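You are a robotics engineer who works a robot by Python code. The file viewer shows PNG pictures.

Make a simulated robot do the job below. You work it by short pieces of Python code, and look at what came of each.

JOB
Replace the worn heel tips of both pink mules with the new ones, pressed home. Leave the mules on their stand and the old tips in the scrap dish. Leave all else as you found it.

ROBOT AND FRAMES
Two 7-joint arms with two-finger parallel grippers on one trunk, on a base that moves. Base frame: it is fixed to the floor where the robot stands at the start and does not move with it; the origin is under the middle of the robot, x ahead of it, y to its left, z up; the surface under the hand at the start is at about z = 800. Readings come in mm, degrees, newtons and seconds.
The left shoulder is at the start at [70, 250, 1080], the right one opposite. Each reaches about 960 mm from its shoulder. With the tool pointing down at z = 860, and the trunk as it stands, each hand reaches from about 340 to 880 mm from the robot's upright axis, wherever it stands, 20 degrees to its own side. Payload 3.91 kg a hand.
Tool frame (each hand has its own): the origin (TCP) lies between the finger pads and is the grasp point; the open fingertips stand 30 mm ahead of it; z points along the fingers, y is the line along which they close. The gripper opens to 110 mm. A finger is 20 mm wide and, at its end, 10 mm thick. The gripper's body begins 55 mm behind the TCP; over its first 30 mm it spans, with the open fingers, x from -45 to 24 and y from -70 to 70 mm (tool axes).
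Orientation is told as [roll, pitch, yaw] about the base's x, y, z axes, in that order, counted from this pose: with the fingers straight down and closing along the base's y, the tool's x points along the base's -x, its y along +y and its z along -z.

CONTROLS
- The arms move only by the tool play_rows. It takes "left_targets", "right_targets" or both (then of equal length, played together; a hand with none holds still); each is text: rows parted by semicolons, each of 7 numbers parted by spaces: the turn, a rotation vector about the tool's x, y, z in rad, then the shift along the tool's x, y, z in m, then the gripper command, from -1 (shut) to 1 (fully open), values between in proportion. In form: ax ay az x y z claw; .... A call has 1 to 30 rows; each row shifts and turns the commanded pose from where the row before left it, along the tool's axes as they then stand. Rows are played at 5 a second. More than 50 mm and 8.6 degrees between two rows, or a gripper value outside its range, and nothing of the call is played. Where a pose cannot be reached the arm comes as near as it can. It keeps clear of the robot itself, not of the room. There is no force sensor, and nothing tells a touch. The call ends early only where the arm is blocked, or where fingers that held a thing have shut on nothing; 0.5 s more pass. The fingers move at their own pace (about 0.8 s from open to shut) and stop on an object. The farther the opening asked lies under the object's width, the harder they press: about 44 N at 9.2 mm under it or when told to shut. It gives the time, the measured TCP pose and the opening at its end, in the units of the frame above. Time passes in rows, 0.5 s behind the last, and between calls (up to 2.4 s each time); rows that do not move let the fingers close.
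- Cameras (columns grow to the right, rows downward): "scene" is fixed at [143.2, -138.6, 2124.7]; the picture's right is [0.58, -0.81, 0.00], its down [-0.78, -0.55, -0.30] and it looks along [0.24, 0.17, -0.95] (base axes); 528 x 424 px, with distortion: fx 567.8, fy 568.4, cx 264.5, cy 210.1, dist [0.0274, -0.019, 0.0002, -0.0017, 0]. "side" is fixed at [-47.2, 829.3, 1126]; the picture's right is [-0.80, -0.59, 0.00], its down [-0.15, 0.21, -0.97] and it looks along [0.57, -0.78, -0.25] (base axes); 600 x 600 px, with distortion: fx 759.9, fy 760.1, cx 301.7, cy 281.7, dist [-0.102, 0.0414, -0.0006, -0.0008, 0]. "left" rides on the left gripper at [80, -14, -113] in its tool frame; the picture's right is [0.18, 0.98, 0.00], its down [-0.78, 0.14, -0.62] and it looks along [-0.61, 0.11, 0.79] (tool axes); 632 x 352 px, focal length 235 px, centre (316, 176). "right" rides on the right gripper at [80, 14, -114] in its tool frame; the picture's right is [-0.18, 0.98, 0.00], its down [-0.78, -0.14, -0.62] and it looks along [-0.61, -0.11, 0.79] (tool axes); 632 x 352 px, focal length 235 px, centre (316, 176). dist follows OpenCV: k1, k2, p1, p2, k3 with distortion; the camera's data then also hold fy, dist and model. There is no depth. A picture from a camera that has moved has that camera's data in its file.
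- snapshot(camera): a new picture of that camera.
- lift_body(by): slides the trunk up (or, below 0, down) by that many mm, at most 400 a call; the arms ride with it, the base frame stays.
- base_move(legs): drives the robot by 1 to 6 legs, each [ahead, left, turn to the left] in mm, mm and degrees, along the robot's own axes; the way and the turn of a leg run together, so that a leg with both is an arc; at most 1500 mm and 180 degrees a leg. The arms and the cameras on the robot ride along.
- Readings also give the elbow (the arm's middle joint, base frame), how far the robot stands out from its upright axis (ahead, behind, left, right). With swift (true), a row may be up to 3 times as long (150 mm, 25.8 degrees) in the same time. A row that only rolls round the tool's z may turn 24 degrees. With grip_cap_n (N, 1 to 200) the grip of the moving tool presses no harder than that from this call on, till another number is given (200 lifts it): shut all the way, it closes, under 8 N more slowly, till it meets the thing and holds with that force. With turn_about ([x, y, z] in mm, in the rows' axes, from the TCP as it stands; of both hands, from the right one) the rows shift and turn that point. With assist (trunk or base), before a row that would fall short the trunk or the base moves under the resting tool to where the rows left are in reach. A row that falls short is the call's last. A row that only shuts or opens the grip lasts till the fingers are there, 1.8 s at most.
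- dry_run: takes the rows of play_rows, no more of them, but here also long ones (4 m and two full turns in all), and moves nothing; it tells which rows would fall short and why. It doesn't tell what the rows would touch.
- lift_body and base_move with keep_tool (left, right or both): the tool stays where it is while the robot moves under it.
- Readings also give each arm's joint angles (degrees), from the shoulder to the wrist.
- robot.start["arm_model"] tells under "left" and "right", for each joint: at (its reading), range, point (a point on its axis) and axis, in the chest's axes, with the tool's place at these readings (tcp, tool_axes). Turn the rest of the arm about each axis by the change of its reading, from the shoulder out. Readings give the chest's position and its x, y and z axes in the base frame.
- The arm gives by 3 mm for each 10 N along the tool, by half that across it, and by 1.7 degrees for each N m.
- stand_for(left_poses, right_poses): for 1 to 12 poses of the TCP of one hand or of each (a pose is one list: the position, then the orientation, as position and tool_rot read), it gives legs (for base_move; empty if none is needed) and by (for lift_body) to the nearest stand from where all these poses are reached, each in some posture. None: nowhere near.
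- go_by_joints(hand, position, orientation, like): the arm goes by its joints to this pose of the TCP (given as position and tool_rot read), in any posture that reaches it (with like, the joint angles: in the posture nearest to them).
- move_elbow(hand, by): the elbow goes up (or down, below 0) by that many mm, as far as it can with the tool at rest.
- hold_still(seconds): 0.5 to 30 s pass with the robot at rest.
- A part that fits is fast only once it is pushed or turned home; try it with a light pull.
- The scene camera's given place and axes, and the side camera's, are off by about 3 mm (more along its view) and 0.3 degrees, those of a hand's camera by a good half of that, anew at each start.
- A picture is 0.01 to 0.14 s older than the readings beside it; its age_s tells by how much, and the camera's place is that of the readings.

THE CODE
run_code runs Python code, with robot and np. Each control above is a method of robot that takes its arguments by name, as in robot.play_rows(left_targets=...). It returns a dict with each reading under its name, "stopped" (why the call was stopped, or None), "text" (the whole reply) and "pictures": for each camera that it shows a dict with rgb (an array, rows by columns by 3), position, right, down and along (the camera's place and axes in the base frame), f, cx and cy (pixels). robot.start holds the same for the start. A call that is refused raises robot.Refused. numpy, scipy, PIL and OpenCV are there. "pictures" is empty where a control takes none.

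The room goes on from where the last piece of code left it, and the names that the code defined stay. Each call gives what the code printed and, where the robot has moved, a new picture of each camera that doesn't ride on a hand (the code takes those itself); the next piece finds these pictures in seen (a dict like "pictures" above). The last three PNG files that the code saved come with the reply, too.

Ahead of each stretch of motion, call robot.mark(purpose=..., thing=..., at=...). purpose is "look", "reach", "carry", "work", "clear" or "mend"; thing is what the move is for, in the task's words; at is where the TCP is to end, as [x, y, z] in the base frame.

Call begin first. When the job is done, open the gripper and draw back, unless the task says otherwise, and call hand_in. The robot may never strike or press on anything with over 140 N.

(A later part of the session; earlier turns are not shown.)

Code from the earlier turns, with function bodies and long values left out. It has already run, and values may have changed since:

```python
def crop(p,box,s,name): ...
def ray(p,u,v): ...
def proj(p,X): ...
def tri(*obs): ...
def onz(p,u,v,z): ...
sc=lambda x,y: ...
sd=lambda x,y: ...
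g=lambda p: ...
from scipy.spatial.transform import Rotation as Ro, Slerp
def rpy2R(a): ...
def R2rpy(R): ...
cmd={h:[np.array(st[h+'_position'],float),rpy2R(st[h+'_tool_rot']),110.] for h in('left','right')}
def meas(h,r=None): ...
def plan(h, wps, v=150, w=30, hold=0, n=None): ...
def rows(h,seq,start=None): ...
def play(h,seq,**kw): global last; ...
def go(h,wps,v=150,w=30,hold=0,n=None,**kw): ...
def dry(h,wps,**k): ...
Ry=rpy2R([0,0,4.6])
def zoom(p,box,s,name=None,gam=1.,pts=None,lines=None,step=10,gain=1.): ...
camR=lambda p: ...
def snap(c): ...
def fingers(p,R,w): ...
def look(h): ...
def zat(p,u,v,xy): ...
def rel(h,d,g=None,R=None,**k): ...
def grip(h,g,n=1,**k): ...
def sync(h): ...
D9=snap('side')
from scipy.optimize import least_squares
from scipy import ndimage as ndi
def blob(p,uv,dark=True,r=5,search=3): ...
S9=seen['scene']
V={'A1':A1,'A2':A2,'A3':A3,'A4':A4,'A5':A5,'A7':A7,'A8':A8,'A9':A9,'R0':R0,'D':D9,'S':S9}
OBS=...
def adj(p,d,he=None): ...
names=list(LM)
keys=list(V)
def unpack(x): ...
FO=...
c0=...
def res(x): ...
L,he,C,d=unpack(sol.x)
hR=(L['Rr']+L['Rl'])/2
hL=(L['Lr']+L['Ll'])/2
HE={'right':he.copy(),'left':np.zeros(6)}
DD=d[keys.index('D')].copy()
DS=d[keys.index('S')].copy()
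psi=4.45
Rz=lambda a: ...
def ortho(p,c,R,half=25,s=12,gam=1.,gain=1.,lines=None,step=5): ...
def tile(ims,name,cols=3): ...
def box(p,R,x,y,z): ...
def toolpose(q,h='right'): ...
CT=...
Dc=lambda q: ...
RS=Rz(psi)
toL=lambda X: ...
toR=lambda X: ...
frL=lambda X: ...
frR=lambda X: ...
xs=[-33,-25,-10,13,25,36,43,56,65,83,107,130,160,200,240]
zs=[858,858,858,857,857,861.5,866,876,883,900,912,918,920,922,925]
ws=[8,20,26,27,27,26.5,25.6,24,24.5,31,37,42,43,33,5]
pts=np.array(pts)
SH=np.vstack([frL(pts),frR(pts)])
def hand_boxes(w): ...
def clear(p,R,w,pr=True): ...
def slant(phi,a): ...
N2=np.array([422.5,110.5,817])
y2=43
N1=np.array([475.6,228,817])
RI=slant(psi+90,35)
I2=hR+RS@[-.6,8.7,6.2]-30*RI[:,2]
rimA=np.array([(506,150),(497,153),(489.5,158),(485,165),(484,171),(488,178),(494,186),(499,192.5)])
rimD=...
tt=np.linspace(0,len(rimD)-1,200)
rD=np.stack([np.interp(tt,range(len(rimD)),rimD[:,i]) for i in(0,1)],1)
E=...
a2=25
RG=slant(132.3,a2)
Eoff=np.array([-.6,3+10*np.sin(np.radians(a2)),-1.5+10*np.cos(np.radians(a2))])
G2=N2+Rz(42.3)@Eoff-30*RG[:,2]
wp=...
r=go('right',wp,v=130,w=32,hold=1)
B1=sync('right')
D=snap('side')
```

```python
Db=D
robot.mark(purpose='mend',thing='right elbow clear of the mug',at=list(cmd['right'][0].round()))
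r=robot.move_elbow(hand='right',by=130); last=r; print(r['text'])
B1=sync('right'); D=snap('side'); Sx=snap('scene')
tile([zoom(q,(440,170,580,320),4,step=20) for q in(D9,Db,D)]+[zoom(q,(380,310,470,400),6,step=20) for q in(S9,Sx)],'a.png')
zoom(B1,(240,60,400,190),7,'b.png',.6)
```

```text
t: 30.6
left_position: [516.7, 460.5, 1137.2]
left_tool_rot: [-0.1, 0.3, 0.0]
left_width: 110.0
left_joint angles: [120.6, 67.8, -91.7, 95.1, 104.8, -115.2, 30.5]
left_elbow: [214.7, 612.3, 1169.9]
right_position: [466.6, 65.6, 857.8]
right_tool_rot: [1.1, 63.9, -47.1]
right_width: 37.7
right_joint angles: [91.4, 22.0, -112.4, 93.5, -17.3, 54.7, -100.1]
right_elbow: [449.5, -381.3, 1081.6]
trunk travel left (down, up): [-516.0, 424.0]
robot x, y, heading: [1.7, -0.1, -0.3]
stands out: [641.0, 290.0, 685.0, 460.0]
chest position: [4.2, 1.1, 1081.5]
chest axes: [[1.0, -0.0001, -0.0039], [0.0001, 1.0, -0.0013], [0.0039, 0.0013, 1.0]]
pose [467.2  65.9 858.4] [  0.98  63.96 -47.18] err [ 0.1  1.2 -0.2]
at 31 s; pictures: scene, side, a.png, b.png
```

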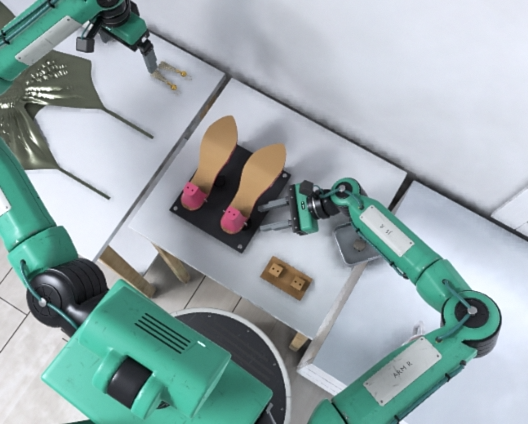

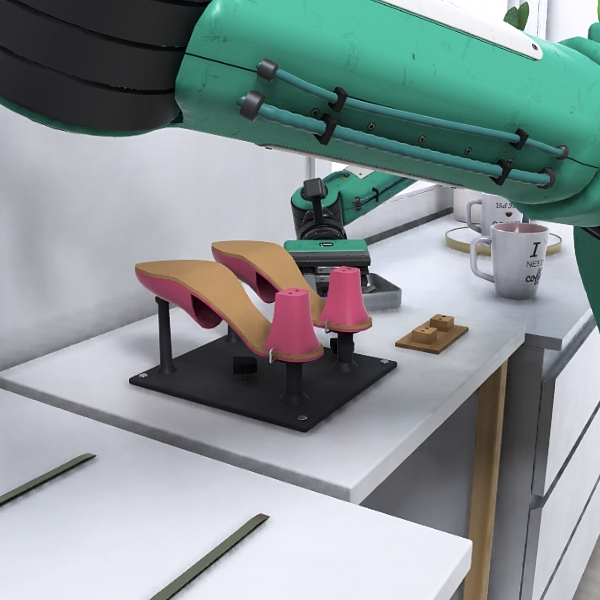

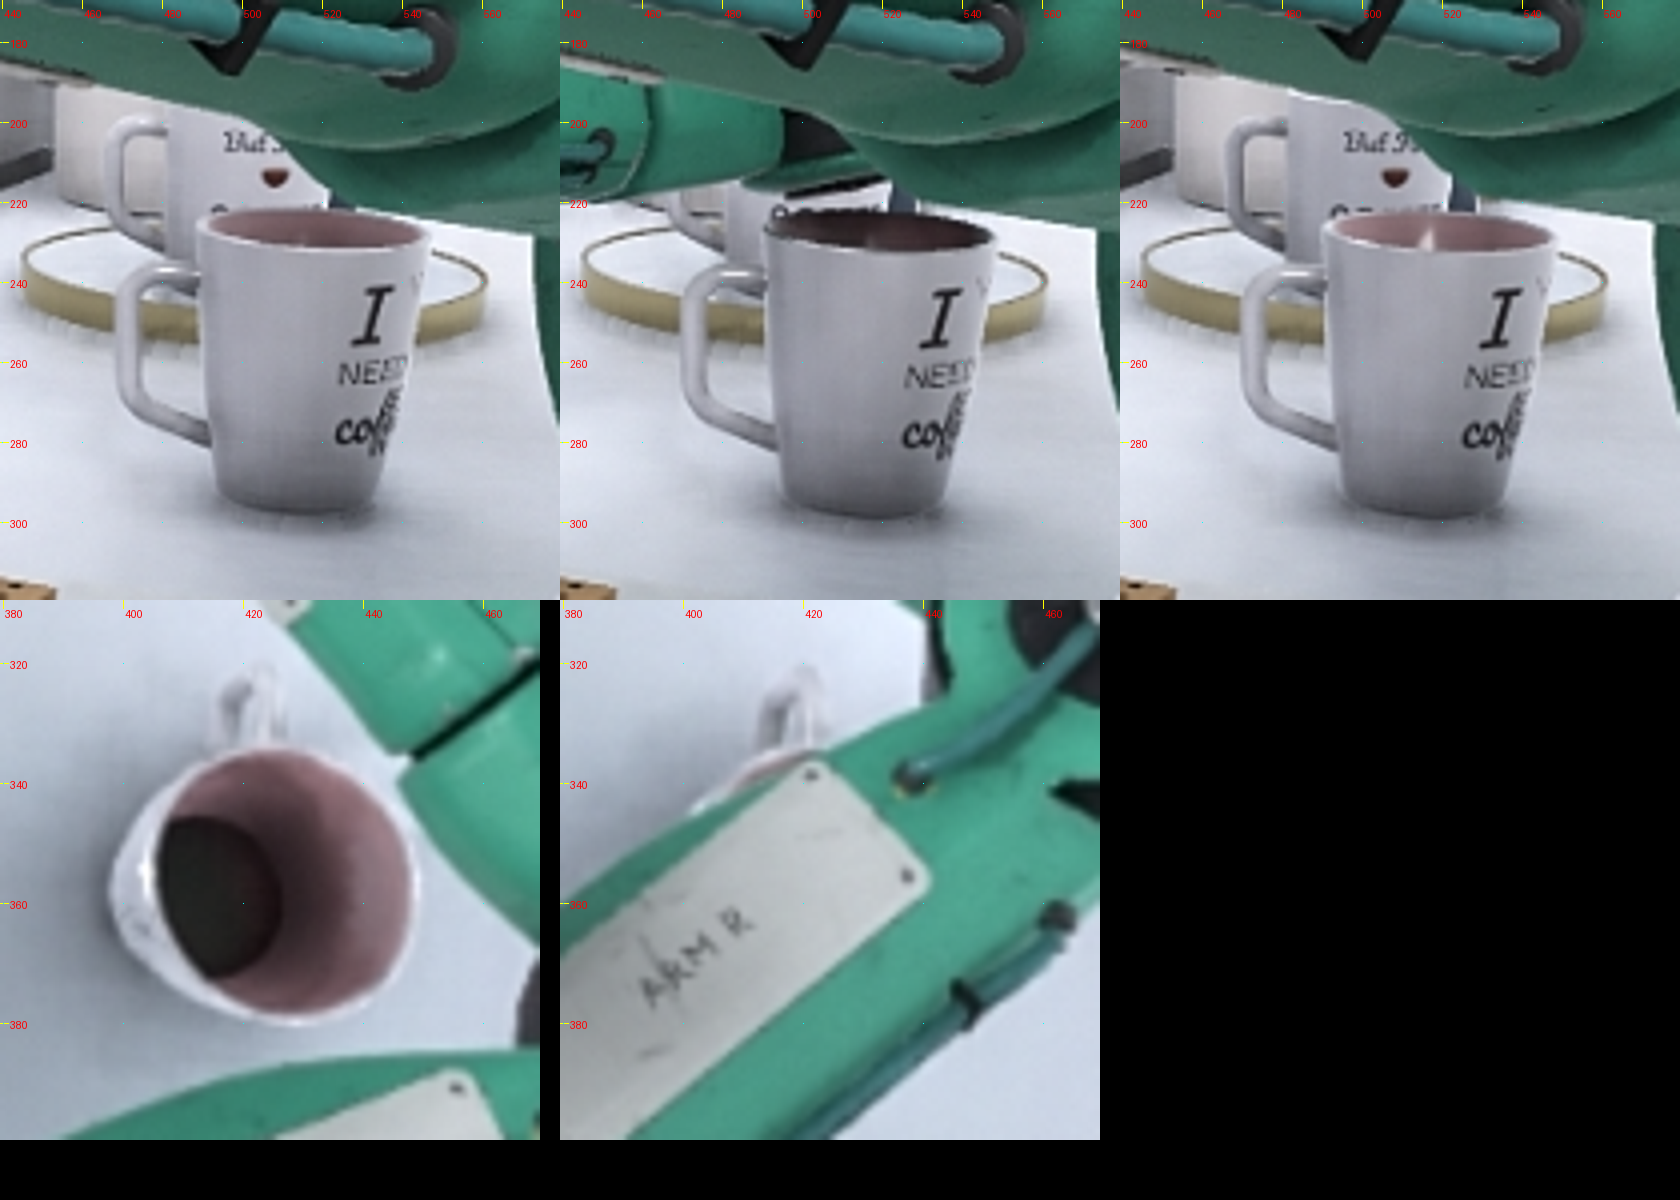

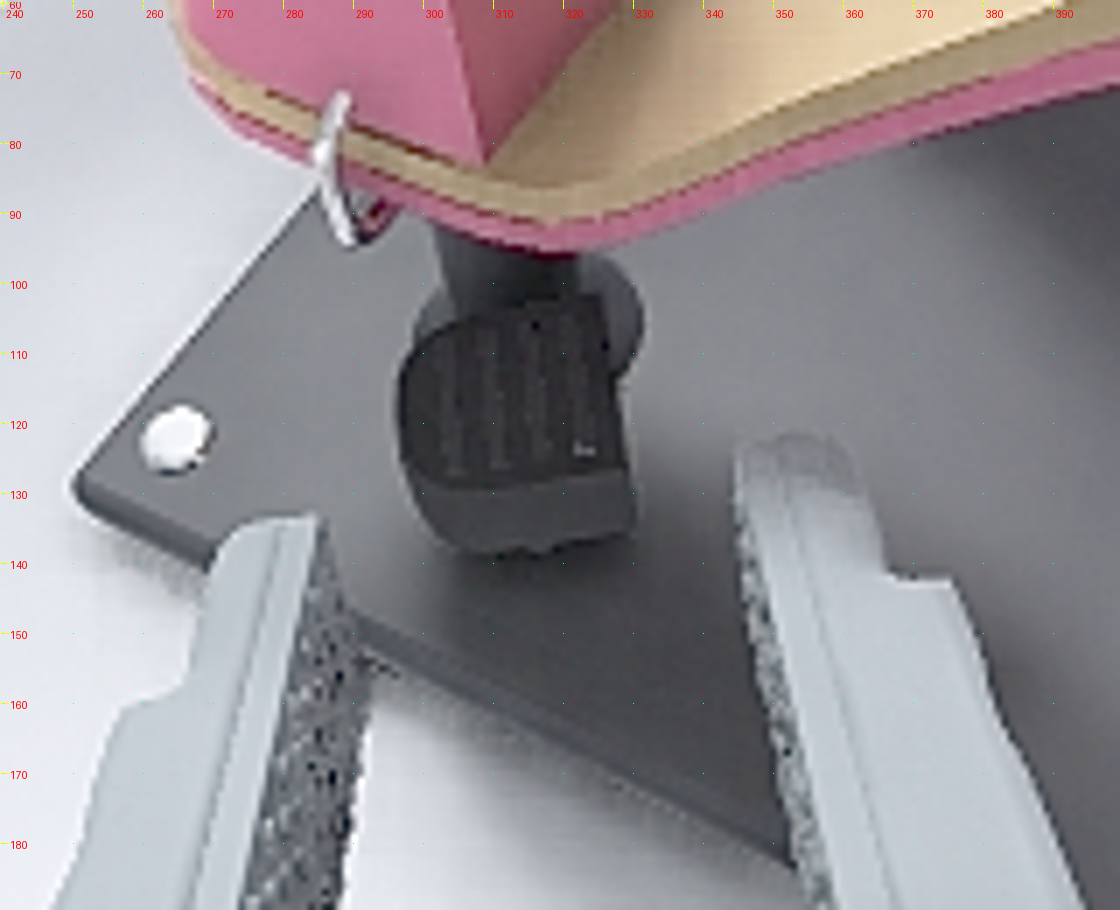

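```python
def localize(p,h='right',use=None,extra=(),pr=True,sig=(.8,.12)):
    q=adj(p,np.zeros(6),HE[h]); obs=list(extra)
    for n,X in L.items():
        if use is not None and n not in use: continue
        if n[0]=='f' and use is None: continue
        dep=(X-q['position'])@q['along']
        if dep<30: continue
        dark=n[0] not in 'sf'; rad=(2.2 if dark else 5)*235/dep*1.25
        b=blob(q,proj(q,X)[0],dark,r=int(np.ceil(rad+2.2)),search=3)
        if b is not None: obs.append((n,X,b,.2 if dark else .35))
    def rs(x):
        c=adj(p,x,HE[h]); r=list(x/np.repeat(sig,3))
        for n,X,b,s in obs: r+=list((proj(c,X)[0]-b)/s)
        return np.array(r)
    s=least_squares(rs,np.zeros(6),loss='soft_l1'); c=adj(p,s.x,HE[h]); c['tcp'],c['R']=toolpose(c,h); c['obs']=obs
    if pr: print('loc',s.x.round(2),{n:(proj(c,X)[0]-b).round(1).tolist() for n,X,b,_ in obs},'\n tcp',c['tcp'].round(2),R2rpy(c['R']))
    return c
def outline(sc_=1.):
    t=np.linspace(np.pi/2,3*np.pi/2,41); e=2/2.9
    o=np.stack([13.7*np.sign(np.cos(t))*np.abs(np.cos(t))**e,13.9*np.sign(np.sin(t))*np.abs(np.sin(t))**e],1)
    return np.vstack([[[12.5,13.9]],o,[[12.5,-13.9],[12.5,13.9]]])*sc_
def tiplines(c,R,top=.96,th=10,pins=True):
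    o=outline(); t=outline(top); Ls=[np.c_[o,np.zeros(len(o))],np.c_[t,np.full(len(t),th)]]
    for s in(1,-1):
        Ls.append(np.array([[12.5,13.9*s,0],[12.5*top,13.9*s*top,th]]))
        if pins: Ls.append(np.array([[0,6.25*s,0],[0,6.25*s,-12]]))
    return [l@R.T+c for l in Ls]
def zoom(p,box,s,name=None,gam=1.,pts=None,lines=None,step=10,gain=1.,_z=zoom): return _z(p,box,s,name,gam,pts,lines,step,float(gain))
b1=localize(B1)
print(tri((b1,328.5,126),(C['A5'],475,53.5)),tri((b1,328.5,126),(C['A5'],475,53.5),(C['D'],329.8,338)))
tile([ortho(b1,N2+[0,0,10],Rz(43),22,14,.6,1.3,lines=[outline(.96)]),ortho(b1,N2,Rz(43),22,14,.6,1.3,lines=[outline()]),ortho(C['A5'],N2+[0,0,10],Rz(43),22,14,.6,1.3,lines=[outline(.96)]),ortho(C['A9'],hR,RS,22,14,lines=[outline()])],'a.png',2)
```

```text
loc [ 2.17 -2.84 -0.59 -0.07 -0.09  0.04] {'sR': [-0.1, -0.0], 'h1': [-0.1, -0.2], 'h2': [0.0, 0.2], 'h3': [0.0, -0.0], 'h4': [0.1, 0.1]} 
 tcp [470.21  63.25 858.21] [  0.92  63.91 -47.18]
(array([441.1, 108.7, 825.9]), [0.3, 0.3]) (array([441.5, 108.5, 826.7]), [0.5, 0.6, 0.7])
at 31 s; pictures: a.png
```

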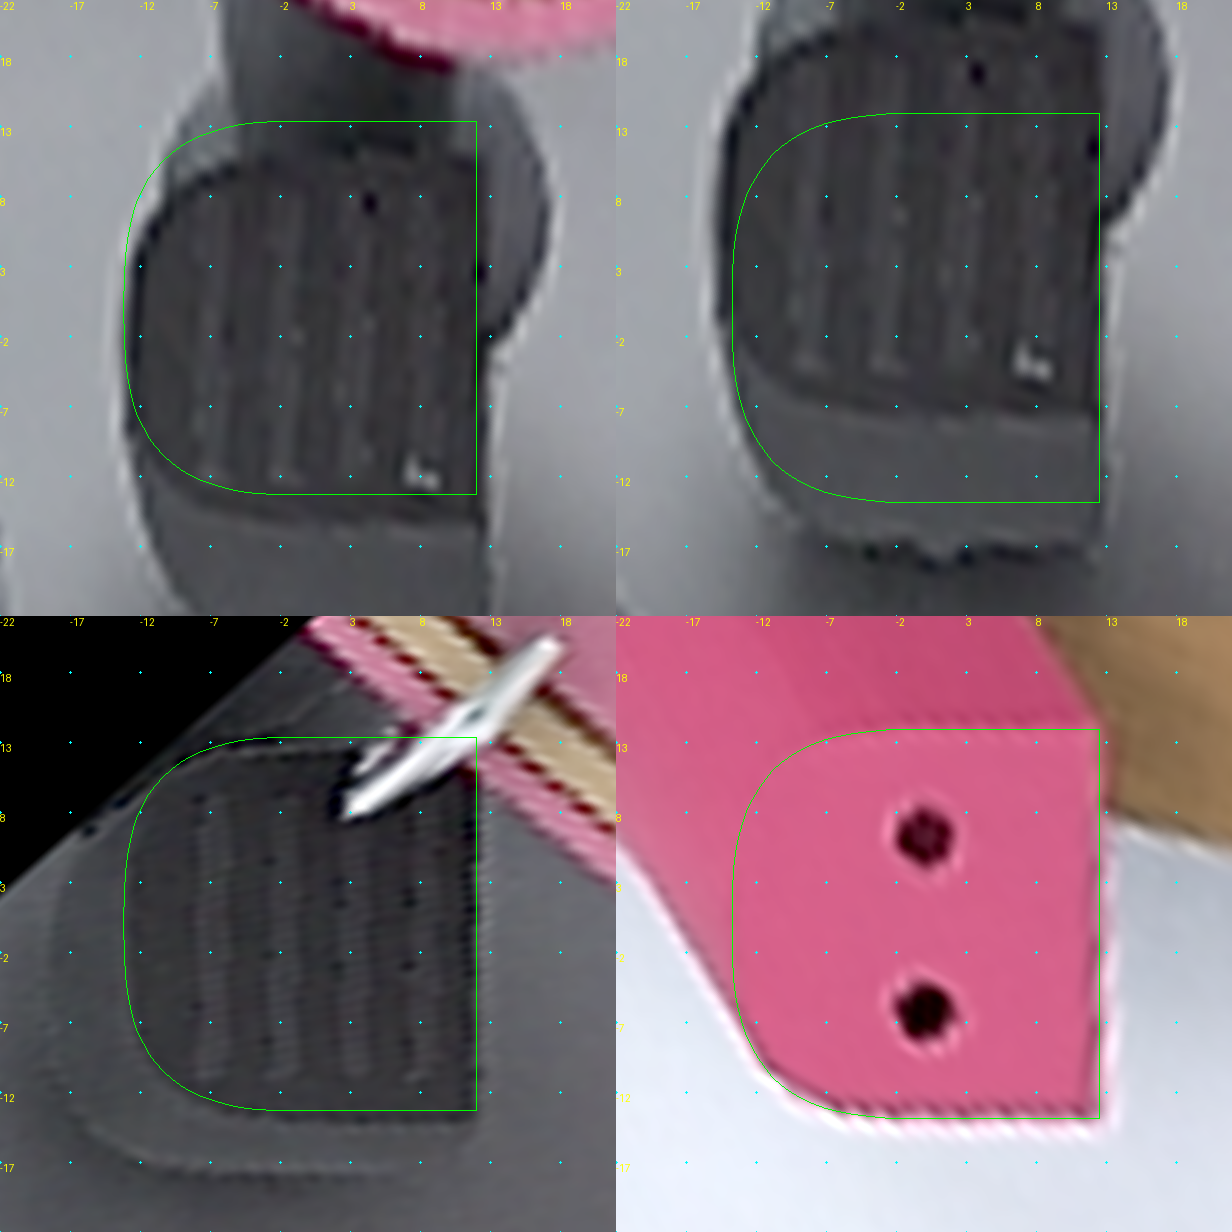

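```python
def bundle(add={}):
    global keys,L,he,C,d,DD,DS,hR,hL,psi,RS,names
    for k,(raw,obs) in add.items():
        V[k]=raw
        OBS.extend([(k,n,b) for n,X,b,s in obs])
    keys=list(V)
    x0=np.concatenate([np.concatenate([L[n] for n in names]),np.zeros(6+6*len(keys))])
    sol=least_squares(res,x0,loss='soft_l1'); L,he,C,d=unpack(sol.x)
    print(sol.cost,len(sol.fun)); print({n:v.round(2).tolist() for n,v in L.items()}); print('he',he.round(2)); print({k:v.tolist() for k,v in zip(keys,d.round(2))})
    HE['right']=he.copy(); DD=d[keys.index('D')].copy(); DS=d[keys.index('S')].copy(); CT['right']=adj(c0,np.zeros(6),he)
    hR=(L['Rr']+L['Rl'])/2; hL=(L['Lr']+L['Ll'])/2; print(hR,hL,np.degrees(np.arctan2(-(hL-hR)[0],(hL-hR)[1])))
    for X,uv in FO: print((proj(CT['right'],X)[0]-uv).round(1),end='')
    print()
bundle({'B1':(B1,b1['obs'])})
b1=localize(B1)
def samples():
    o=outline(); seg=np.linalg.norm(np.diff(o,axis=0),axis=1); s=np.r_[0,np.cumsum(seg)]; t=np.arange(.75,s[-1],1.5)
    f=lambda t:np.stack([np.interp(t,s,o[:,i]) for i in(0,1)],1)
    p=f(t); tg=f(t+.3)-f(t-.3); tg/=np.linalg.norm(tg,axis=1)[:,None]
    ok=~((p[:,0]>11)&(np.abs(p[:,1])>12.4))
    return p[ok],tg[ok]
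SP,ST=samples()
def edgepts(c,R,cam,top,th):
    out=[]
    cl=R.T@(cam['position']-c)
    for i,(p,t) in enumerate(zip(SP,ST)):
        n=np.array([t[1],-t[0]]); out.append((i,1))
        v=cl-[*p,0]
        if n@v[:2]/np.linalg.norm(v)>.25: out.append((i,0))
    return out
def ept(E,c,R,top,th):
    E=np.array(E); P3=np.c_[SP[E[:,0]]*np.where(E[:,1:2]==1,top,1),E[:,1]*th]; T3=np.c_[ST[E[:,0]],np.zeros(len(E))]
    return P3@R.T+c,T3@R.T,P3
def findedges(cam,c,R,top,th,rng=2.,sel=None,thr=.035):
    g=np.log(cam['rgb'].astype(float)@[.299,.587,.114]+25) if cam.get('log',0) else (cam['rgb'].astype(float)@[.299,.587,.114])/60
    E=edgepts(c,R,cam,top,th); X,T,P3=ept(E,c,R,top,th); uv=proj(cam,X); t=proj(cam,X+.2*T)-uv; t/=np.linalg.norm(t,axis=1)[:,None]; n=np.c_[-t[:,1],t[:,0]]
    ss=np.arange(-rng-.5,rng+.51,.1); o=[]
    for e,u,tt,nn,pp in zip(E,uv,t,n,P3):
        if sel and not sel(pp,u): continue
        pr=np.mean([ndi.map_coordinates(g,[u[1]+k*tt[1]+ss*nn[1],u[0]+k*tt[0]+ss*nn[0]],order=1,mode='nearest') for k in(-1,-.5,0,.5,1)],0)
        gr=ndi.gaussian_filter1d(np.abs(pr[10:]-pr[:-10]),2); i=gr.argmax()
        if gr[i]>thr and 0<i<len(gr)-1: o.append((e,u+ss[i+5]*nn,nn))
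    return o
def fittip(cams,c,R,top=.96,th=10.,free=(1,1,1,0,0,1,0,0),sig=(5,5,5,3,3,8,.03,1),it=(2.5,1.5,1.2)):
    c=np.array(c,float); free=np.array(free,bool); x=np.zeros(8)
    def up(x): return c+x[:3],R@Ro.from_rotvec(np.radians(x[3:6])).as_matrix(),top+x[6],th+x[7]
    for rng in it:
        F=[findedges(cam,*up(x),rng=rng,sel=sel) for cam,sel in cams]
        def rs(y):
            xx=np.zeros(8); xx[free]=y; r=[y/np.array(sig)[free]]
            for (cam,_),f in zip(cams,F):
                if f: X=ept([a[0] for a in f],*up(xx))[0]; r.append(((proj(cam,X)-[a[1] for a in f])*[a[2] for a in f]).sum(1)/.3)
            return np.concatenate(r)
        s=least_squares(rs,x[free],loss='cauchy'); x[free]=s.x
    o=up(x); print('tip',o[0].round(2),Ro.from_matrix(o[1]).as_euler('xyz',degrees=True).round(2),'top',round(o[2],3),'th',round(o[3],2),'n',[len(f) for f in F],'med',np.median(np.abs(s.fun)*.3).round(2))
    return o
Dm=C['D']
f1=fittip([(C['A1'],None),(C['A4'],lambda p,u:p[1]<3),(Dm,None),(C['A5'],lambda p,u:p[1]>-3)],N1,Rz(42),free=(1,1,1,0,0,1,1,1))
f2=fittip([(b1,None),(C['A5'],lambda p,u:u[1]>3 and not(p[0]>0 and p[1]>7)),(Dm,lambda p,u:u[0]<336)],N2+Rz(43)@[0,-1.5,-.5],Rz(43),free=(1,1,1,0,0,1,1,1))
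tile([zoom(b1,(285,90,345,150),10,None,.6,lines=tiplines(*f2)),zoom(C['A5'],(450,0,510,60),10,None,.6,lines=tiplines(*f2)),zoom(Dm,(215,340,275,400),10,None,.6,lines=tiplines(*f1)),zoom(C['A1'],(400,75,460,135),10,None,.6,lines=tiplines(*f1))],'a.png',2)
```

```text
15.917653465581271 236
{'Rr': [405.73, 125.36, 924.37], 'Rl': [404.68, 137.82, 924.55], 'Lr': [397.38, 235.02, 924.09], 'Ll': [396.44, 247.48, 924.12], 'sR': [375.12, 92.07, 809.83], 'sL': [360.85, 275.66, 809.51], 'h1': [381.31, -77.1, 821.15], 'h2': [380.33, -64.76, 821.01], 'h3': [376.69, -17.22, 821.28], 'h4': [375.68, -4.91, 821.23], 'fR': [583.89, 108.24, 809.68], 'fL': [592.09, 273.81, 799.15]}
he [-0.61 -0.31  2.58 -0.06  0.09  0.05]
{'A1': [0.36, 0.48, -0.05, 0.05, -0.04, -0.01], 'A2': [0.3, 0.21, -0.58, 0.01, -0.02, -0.02], 'A3': [0.18, 0.23, 0.37, 0.01, -0.02, 0.02], 'A4': [-1.14, 0.2, 0.24, -0.05, 0.07, 0.03], 'A5': [-0.08, 0.12, -0.0, 0.01, 0.01, 0.01], 'A7': [-0.14, 0.08, 0.38, 0.04, 0.02, -0.02], 'A8': [-0.18, -0.07, -0.34, -0.01, 0.0, 0.02], 'A9': [-0.03, -0.98, -0.01, 0.01, 0.01, -0.02], 'R0': [0.09, 0.06, 0.04, 0.01, -0.01, -0.0], 'D': [1.2, 0.12, 1.08, -0.06, -0.06, -0.11], 'S': [1.43, -0.57, -0.17, -0.11, -0.17, -0.08], 'B1': [0.08, -1.26, -0.14, -0.05, -0.01, 0.03]}
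[405.20328713 131.58848854 924.46143807] [396.90976475 241.2465982  924.10750788] 4.325087398790912
[ 0.3 -0.2][-1.1 -0.1][ 0.2 -0.3][-1.1 -0. ][0.5 0.3][ 0.4 -0.8][-1.7 -0.2][0.9 0.7]
loc [ 0.17 -1.14 -0.05 -0.07 -0.01  0.05] {'sR': [-0.1, 0.1], 'h1': [-0.1, 0.0], 'h2': [0.0, -0.0], 'h3': [0.0, -0.0], 'h4': [0.0, 0.0]} 
 tcp [468.03  64.94 858.82] [  0.78  63.96 -47.29]
tip [475.31 227.76 818.79] [ 0.    0.   42.29] top 0.976 th 10.11 n [77, 44, 75, 25] med 0.2
tip [422.53 110.85 816.47] [ 0.    0.   42.35] top 0.97 th 11.48 n [67, 59, 7] med 0.2
at 31 s; pictures: a.png
```

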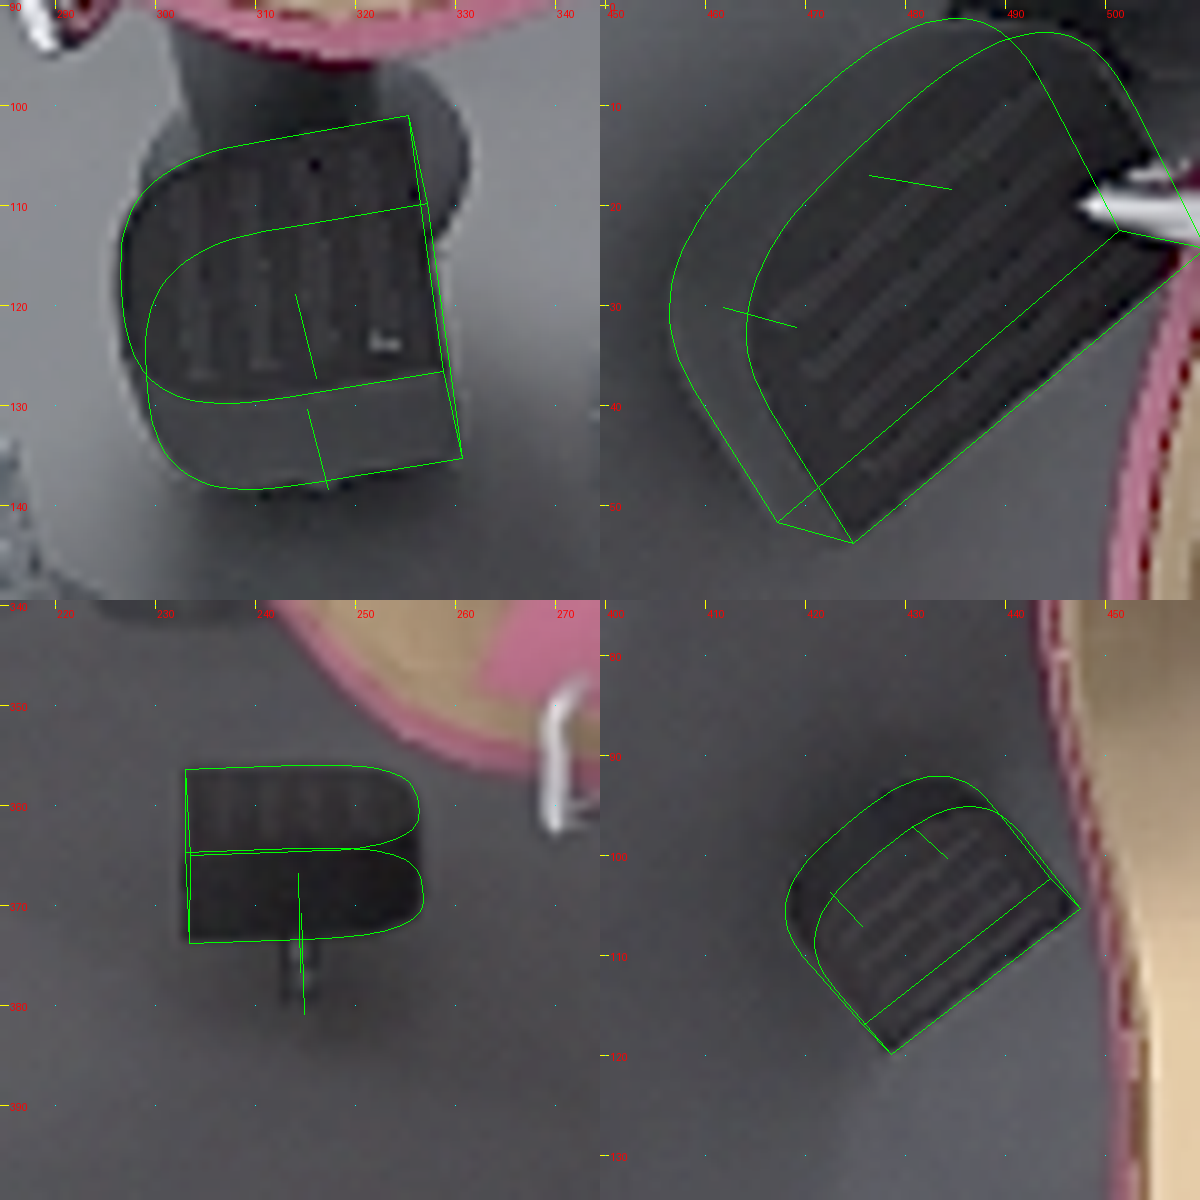

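```python
psi=4.4; RS=Rz(psi); hR[2]=hL[2]=924.3; pts[:,2]+=1.5; SH=np.vstack([frL(pts),frR(pts)])
N2=np.array([422.8,110.5,818.3]); N1=np.array([475.3,227.8,818.6])
G2=N2+Rz(42.3)@Eoff-30*RG[:,2]
def setcmd(h,c): cmd[h][0]=c['tcp'].copy(); cmd[h][1]=c['R'].copy()
setcmd('right',b1)
robot.mark(purpose='reach',thing='new heel tip under the right mule',at=list(G2.round()))
r=go('right',[(G2-29*RG[:,2],RG,36),(G2-1*RG[:,2],RG,36)],v=40,hold=1)
print(r['right_elbow'])
B2=sync('right'); b2=localize(B2); print('to go',(G2-b2['tcp']).round(1),(RG.T@(G2-b2['tcp'])).round(1)); D=Dc(snap('side'))
zoom(b2,(240,60,400,190),7,'a.png',.6,lines=tiplines(N2,Rz(42.3),.975,10.3))
zoom(b2,(0,0,632,352),2.5,'b.png',0.7,step=50)
zoom(D,(280,300,400,390),9,'c.png',.6)
```

```text
right t 32.5 pos [436.1  95.2 838.5] rot [-0.1, 65.1, -47.8] w 37.7 | err [-0.3  0.5 -0.5] [ 0.05  0.1  -0.01] q [89.0, 18.7, -113.0, 95.2, -17.2, 49.8, -100.2]
[452.4, -360.8, 1065.4]
pose [437.3  94.9 838. ] [ -0.26  65.03 -47.92] err [ 0.9  0.2 -0.9]
loc [-1.09 -0.13  0.6  -0.    0.07  0.02] {'sR': [-0.1, -0.1]} 
 tcp [437.26  94.43 838.24] [ -0.53  65.   -48.13]
to go [-1.5  0.9  0.3] [ 1.  -0.5  1.4]
at 33 s; pictures: scene, side, a.png, b.png, c.png
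```

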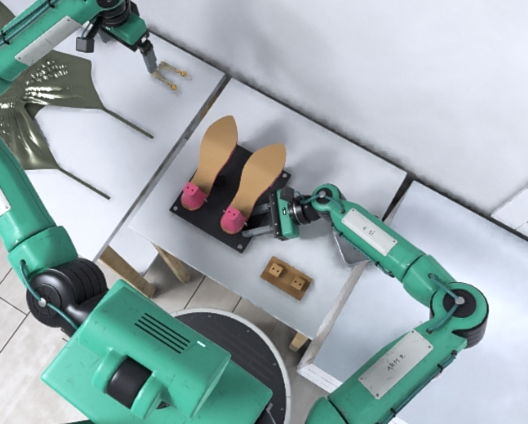

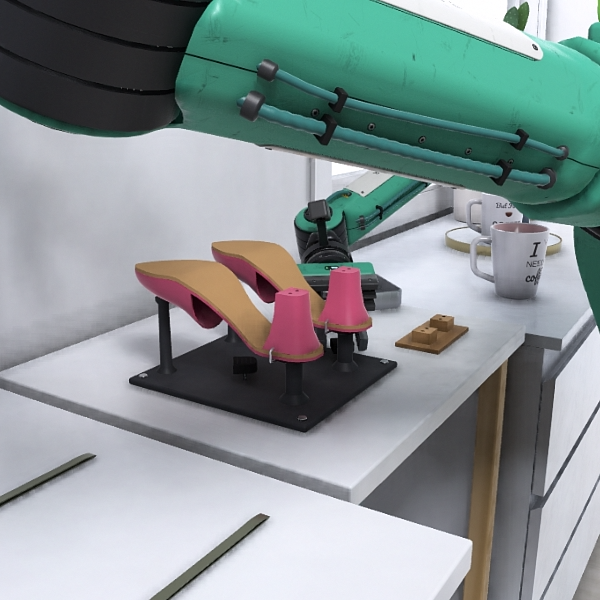

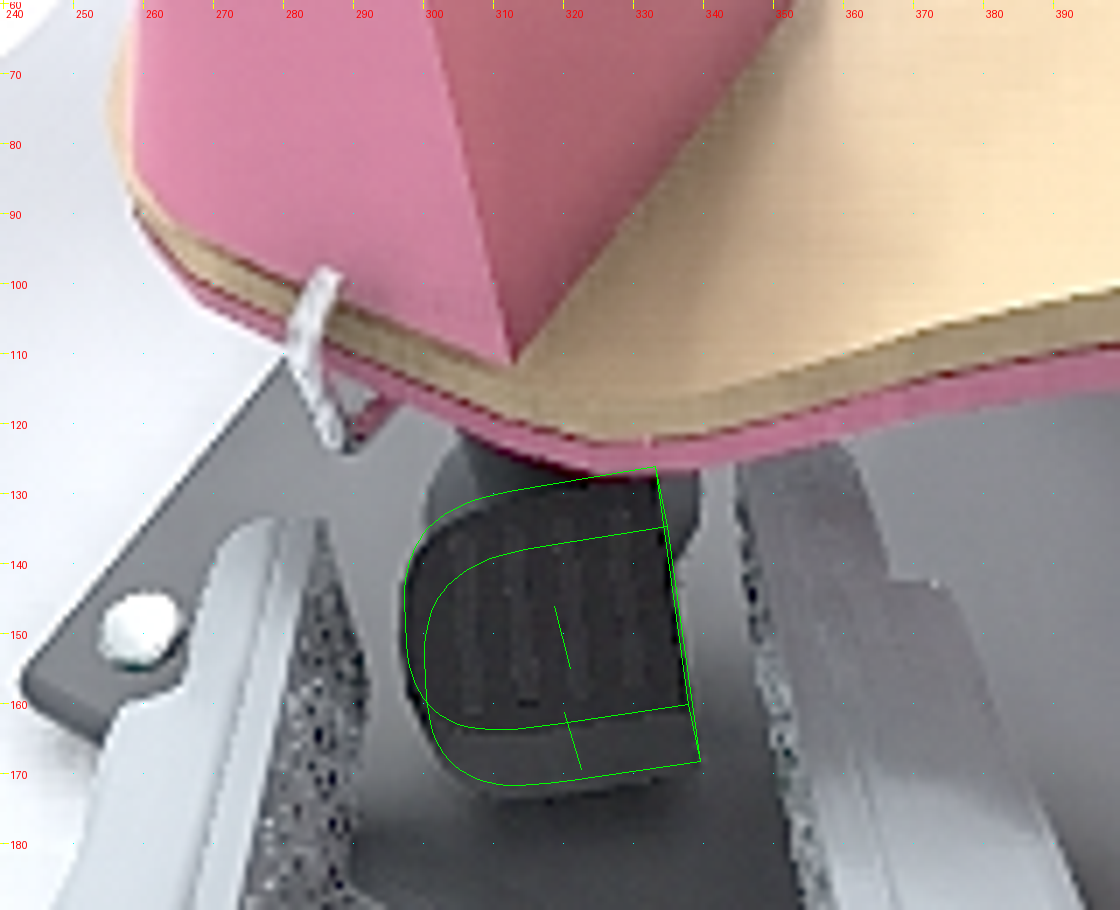

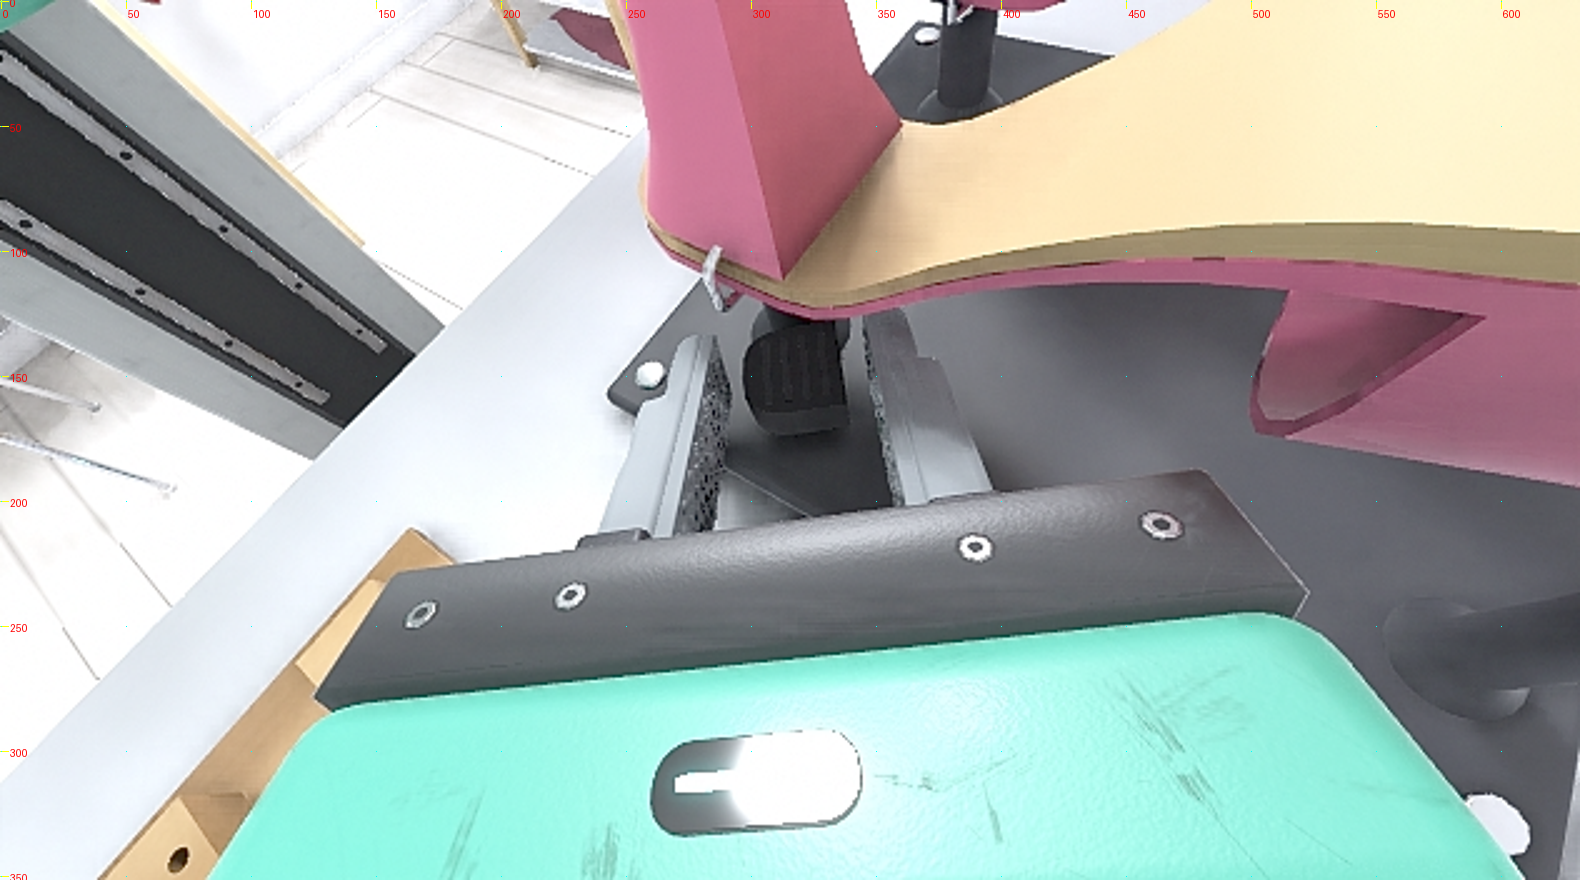

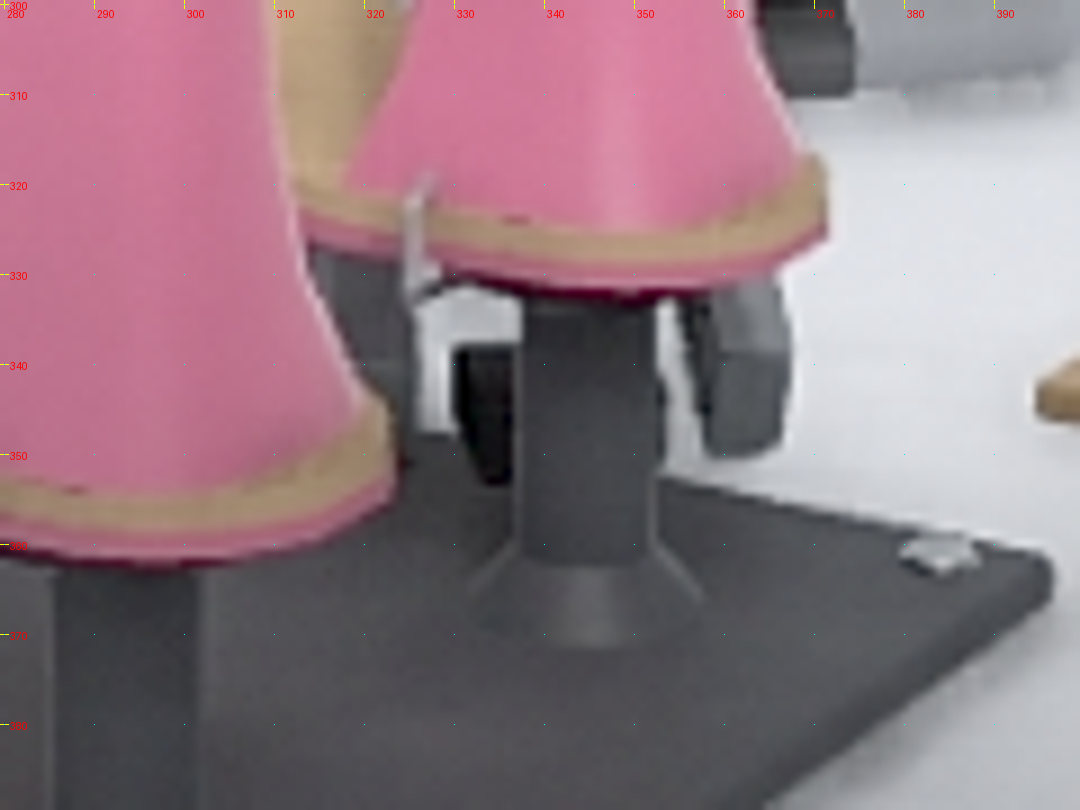

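```python
r=grip('right',0)
B3=sync('right'); b3=localize(B3); D=Dc(snap('side'))
tile([zoom(b3,(270,100,370,190),8,None,.6),zoom(D,(290,300,390,390),8,None,.6)],'a.png')
```

```text
right t 33.1 pos [435.2  96.3 839.8] rot [0.9, 65.0, -46.9] w 25.6 | err [-2.1  1.4  1.8] [ 0.31 -0.38 -0.03] q [89.0, 18.9, -112.9, 95.5, -17.4, 49.5, -100.4]
pose [436.2  95.6 839.1] [  0.68  65.   -47.1 ] err [-1.1  0.7  1.1]
loc [-1.   -0.24 -0.26 -0.05  0.02  0.08] {'sR': [0.0, -0.1], 'sL': [-0.2, 0.1]} 
 tcp [436.16  94.43 838.16] [  0.35  64.98 -47.33]
at 33 s; pictures: scene, side, a.png
```

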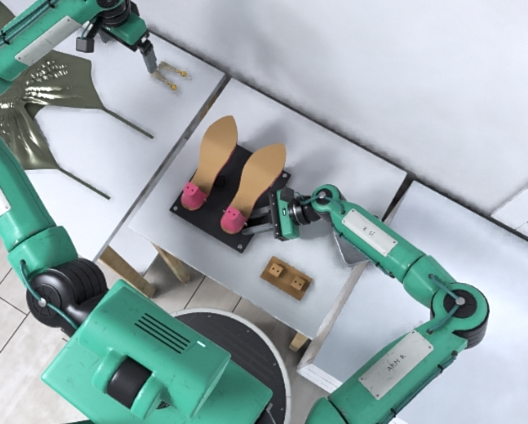

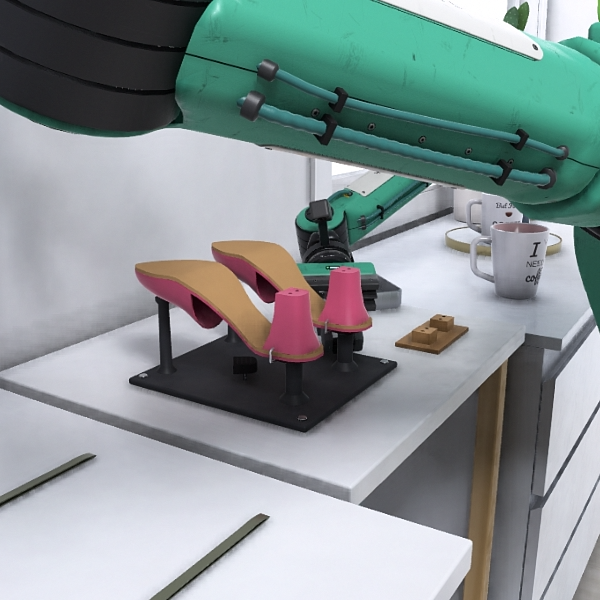

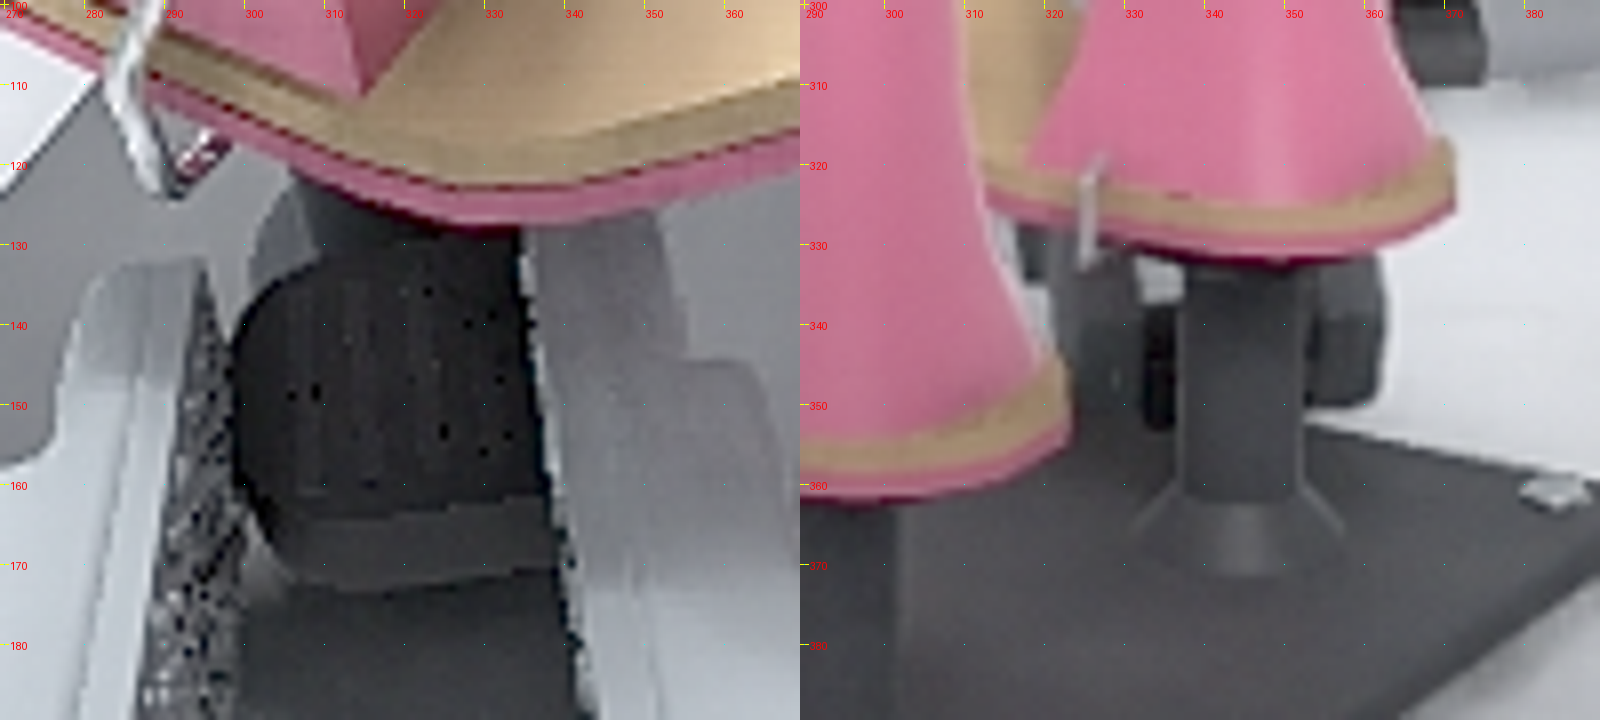

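```python
setcmd('right',b3)
# tip in the tool frame, first guess
TT={'right':(b3['R'].T@(N2-b3['tcp']),b3['R'].T@Rz(42.3))}; print(TT['right'][0])
def tool_for(h,c,R=None):
    t,Q=TT[h]; Rt=(RS if R is None else R)@Q.T; return np.array(c)-Rt@t,Rt
pH,RI=tool_for('right',hR+RS@[0,-22,20])
mid=Slerp([0,1],Ro.from_matrix(np.array([b3['R'],RI])))
wp=[(b3['tcp']-45*b3['R'][:,2],None,None),(pH+[18,-32,-8],mid(.8).as_matrix(),None),(pH,RI,None)]
s=plan('right',wp,v=80,w=28,hold=1)
def tipclear(h,p,R):
    t,Q=TT[h]; X=np.vstack(tiplines(p+R@t,R@Q)); from scipy.spatial import cKDTree
    return cKDTree(SH).query(X)[0].min()
print([(int(min(v[0] for k,v in clear(p,R,26,False).items() if k!='bodydoc')),int(tipclear('right',p,R))) for p,R,g in s])
dry('right',wp)
robot.mark(purpose='carry',thing='new heel tip to the right mule',at=list(tool_for('right',hR)[0].round()))
r=play('right',s); print(r['right_elbow'])
B4=sync('right'); b4=localize(B4); D=Dc(snap('side'))
t,Q=TT['right']; ln=tiplines(b4['tcp']+b4['R']@t,b4['R']@Q,.975,10.3)
tile([zoom(b4,(265,80,375,190),7,None,.6,lines=ln),zoom(D,(305,200,415,310),7,None,.6,lines=ln)],'a.png')
zoom(b4,(0,0,632,352),2.5,'b.png',0.7,step=50)
```

```text
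[-9.17668629  0.89968448 27.31545014]
[(8, 7), (13, 17), (18, 22), (18, 21), (14, 15), (11, 12), (15, 12), (24, 23), (35, 28), (37, 28), (40, 30), (35, 26), (25, 16), (20, 9), (19, 8), (19, 8)]
every row is in reach
right t 36.7 pos [406.5  89.  964.4] rot [0.6, 64.9, -85.0] w 25.6 | err [-1.1  0.2  0.2] [-0.07 -0.11  0.01] q [110.6, 27.9, -117.7, 126.2, -9.9, 1.5, -76.1]
[410.9, -422.7, 1199.4]
pose [407.   89.2 964.6] [  0.31  64.9  -85.25] err [-0.5  0.5  0.4]
loc [-0.47 -0.45 -0.11 -0.12 -0.04  0.04] {'Lr': [-0.1, 0.0], 'Ll': [-0.0, -0.1], 'sL': [3.6, 1.9]} 
 tcp [407.13  88.74 964.5 ] [ 8.000e-02  6.478e+01 -8.539e+01]
at 37 s; pictures: scene, side, a.png, b.png
```

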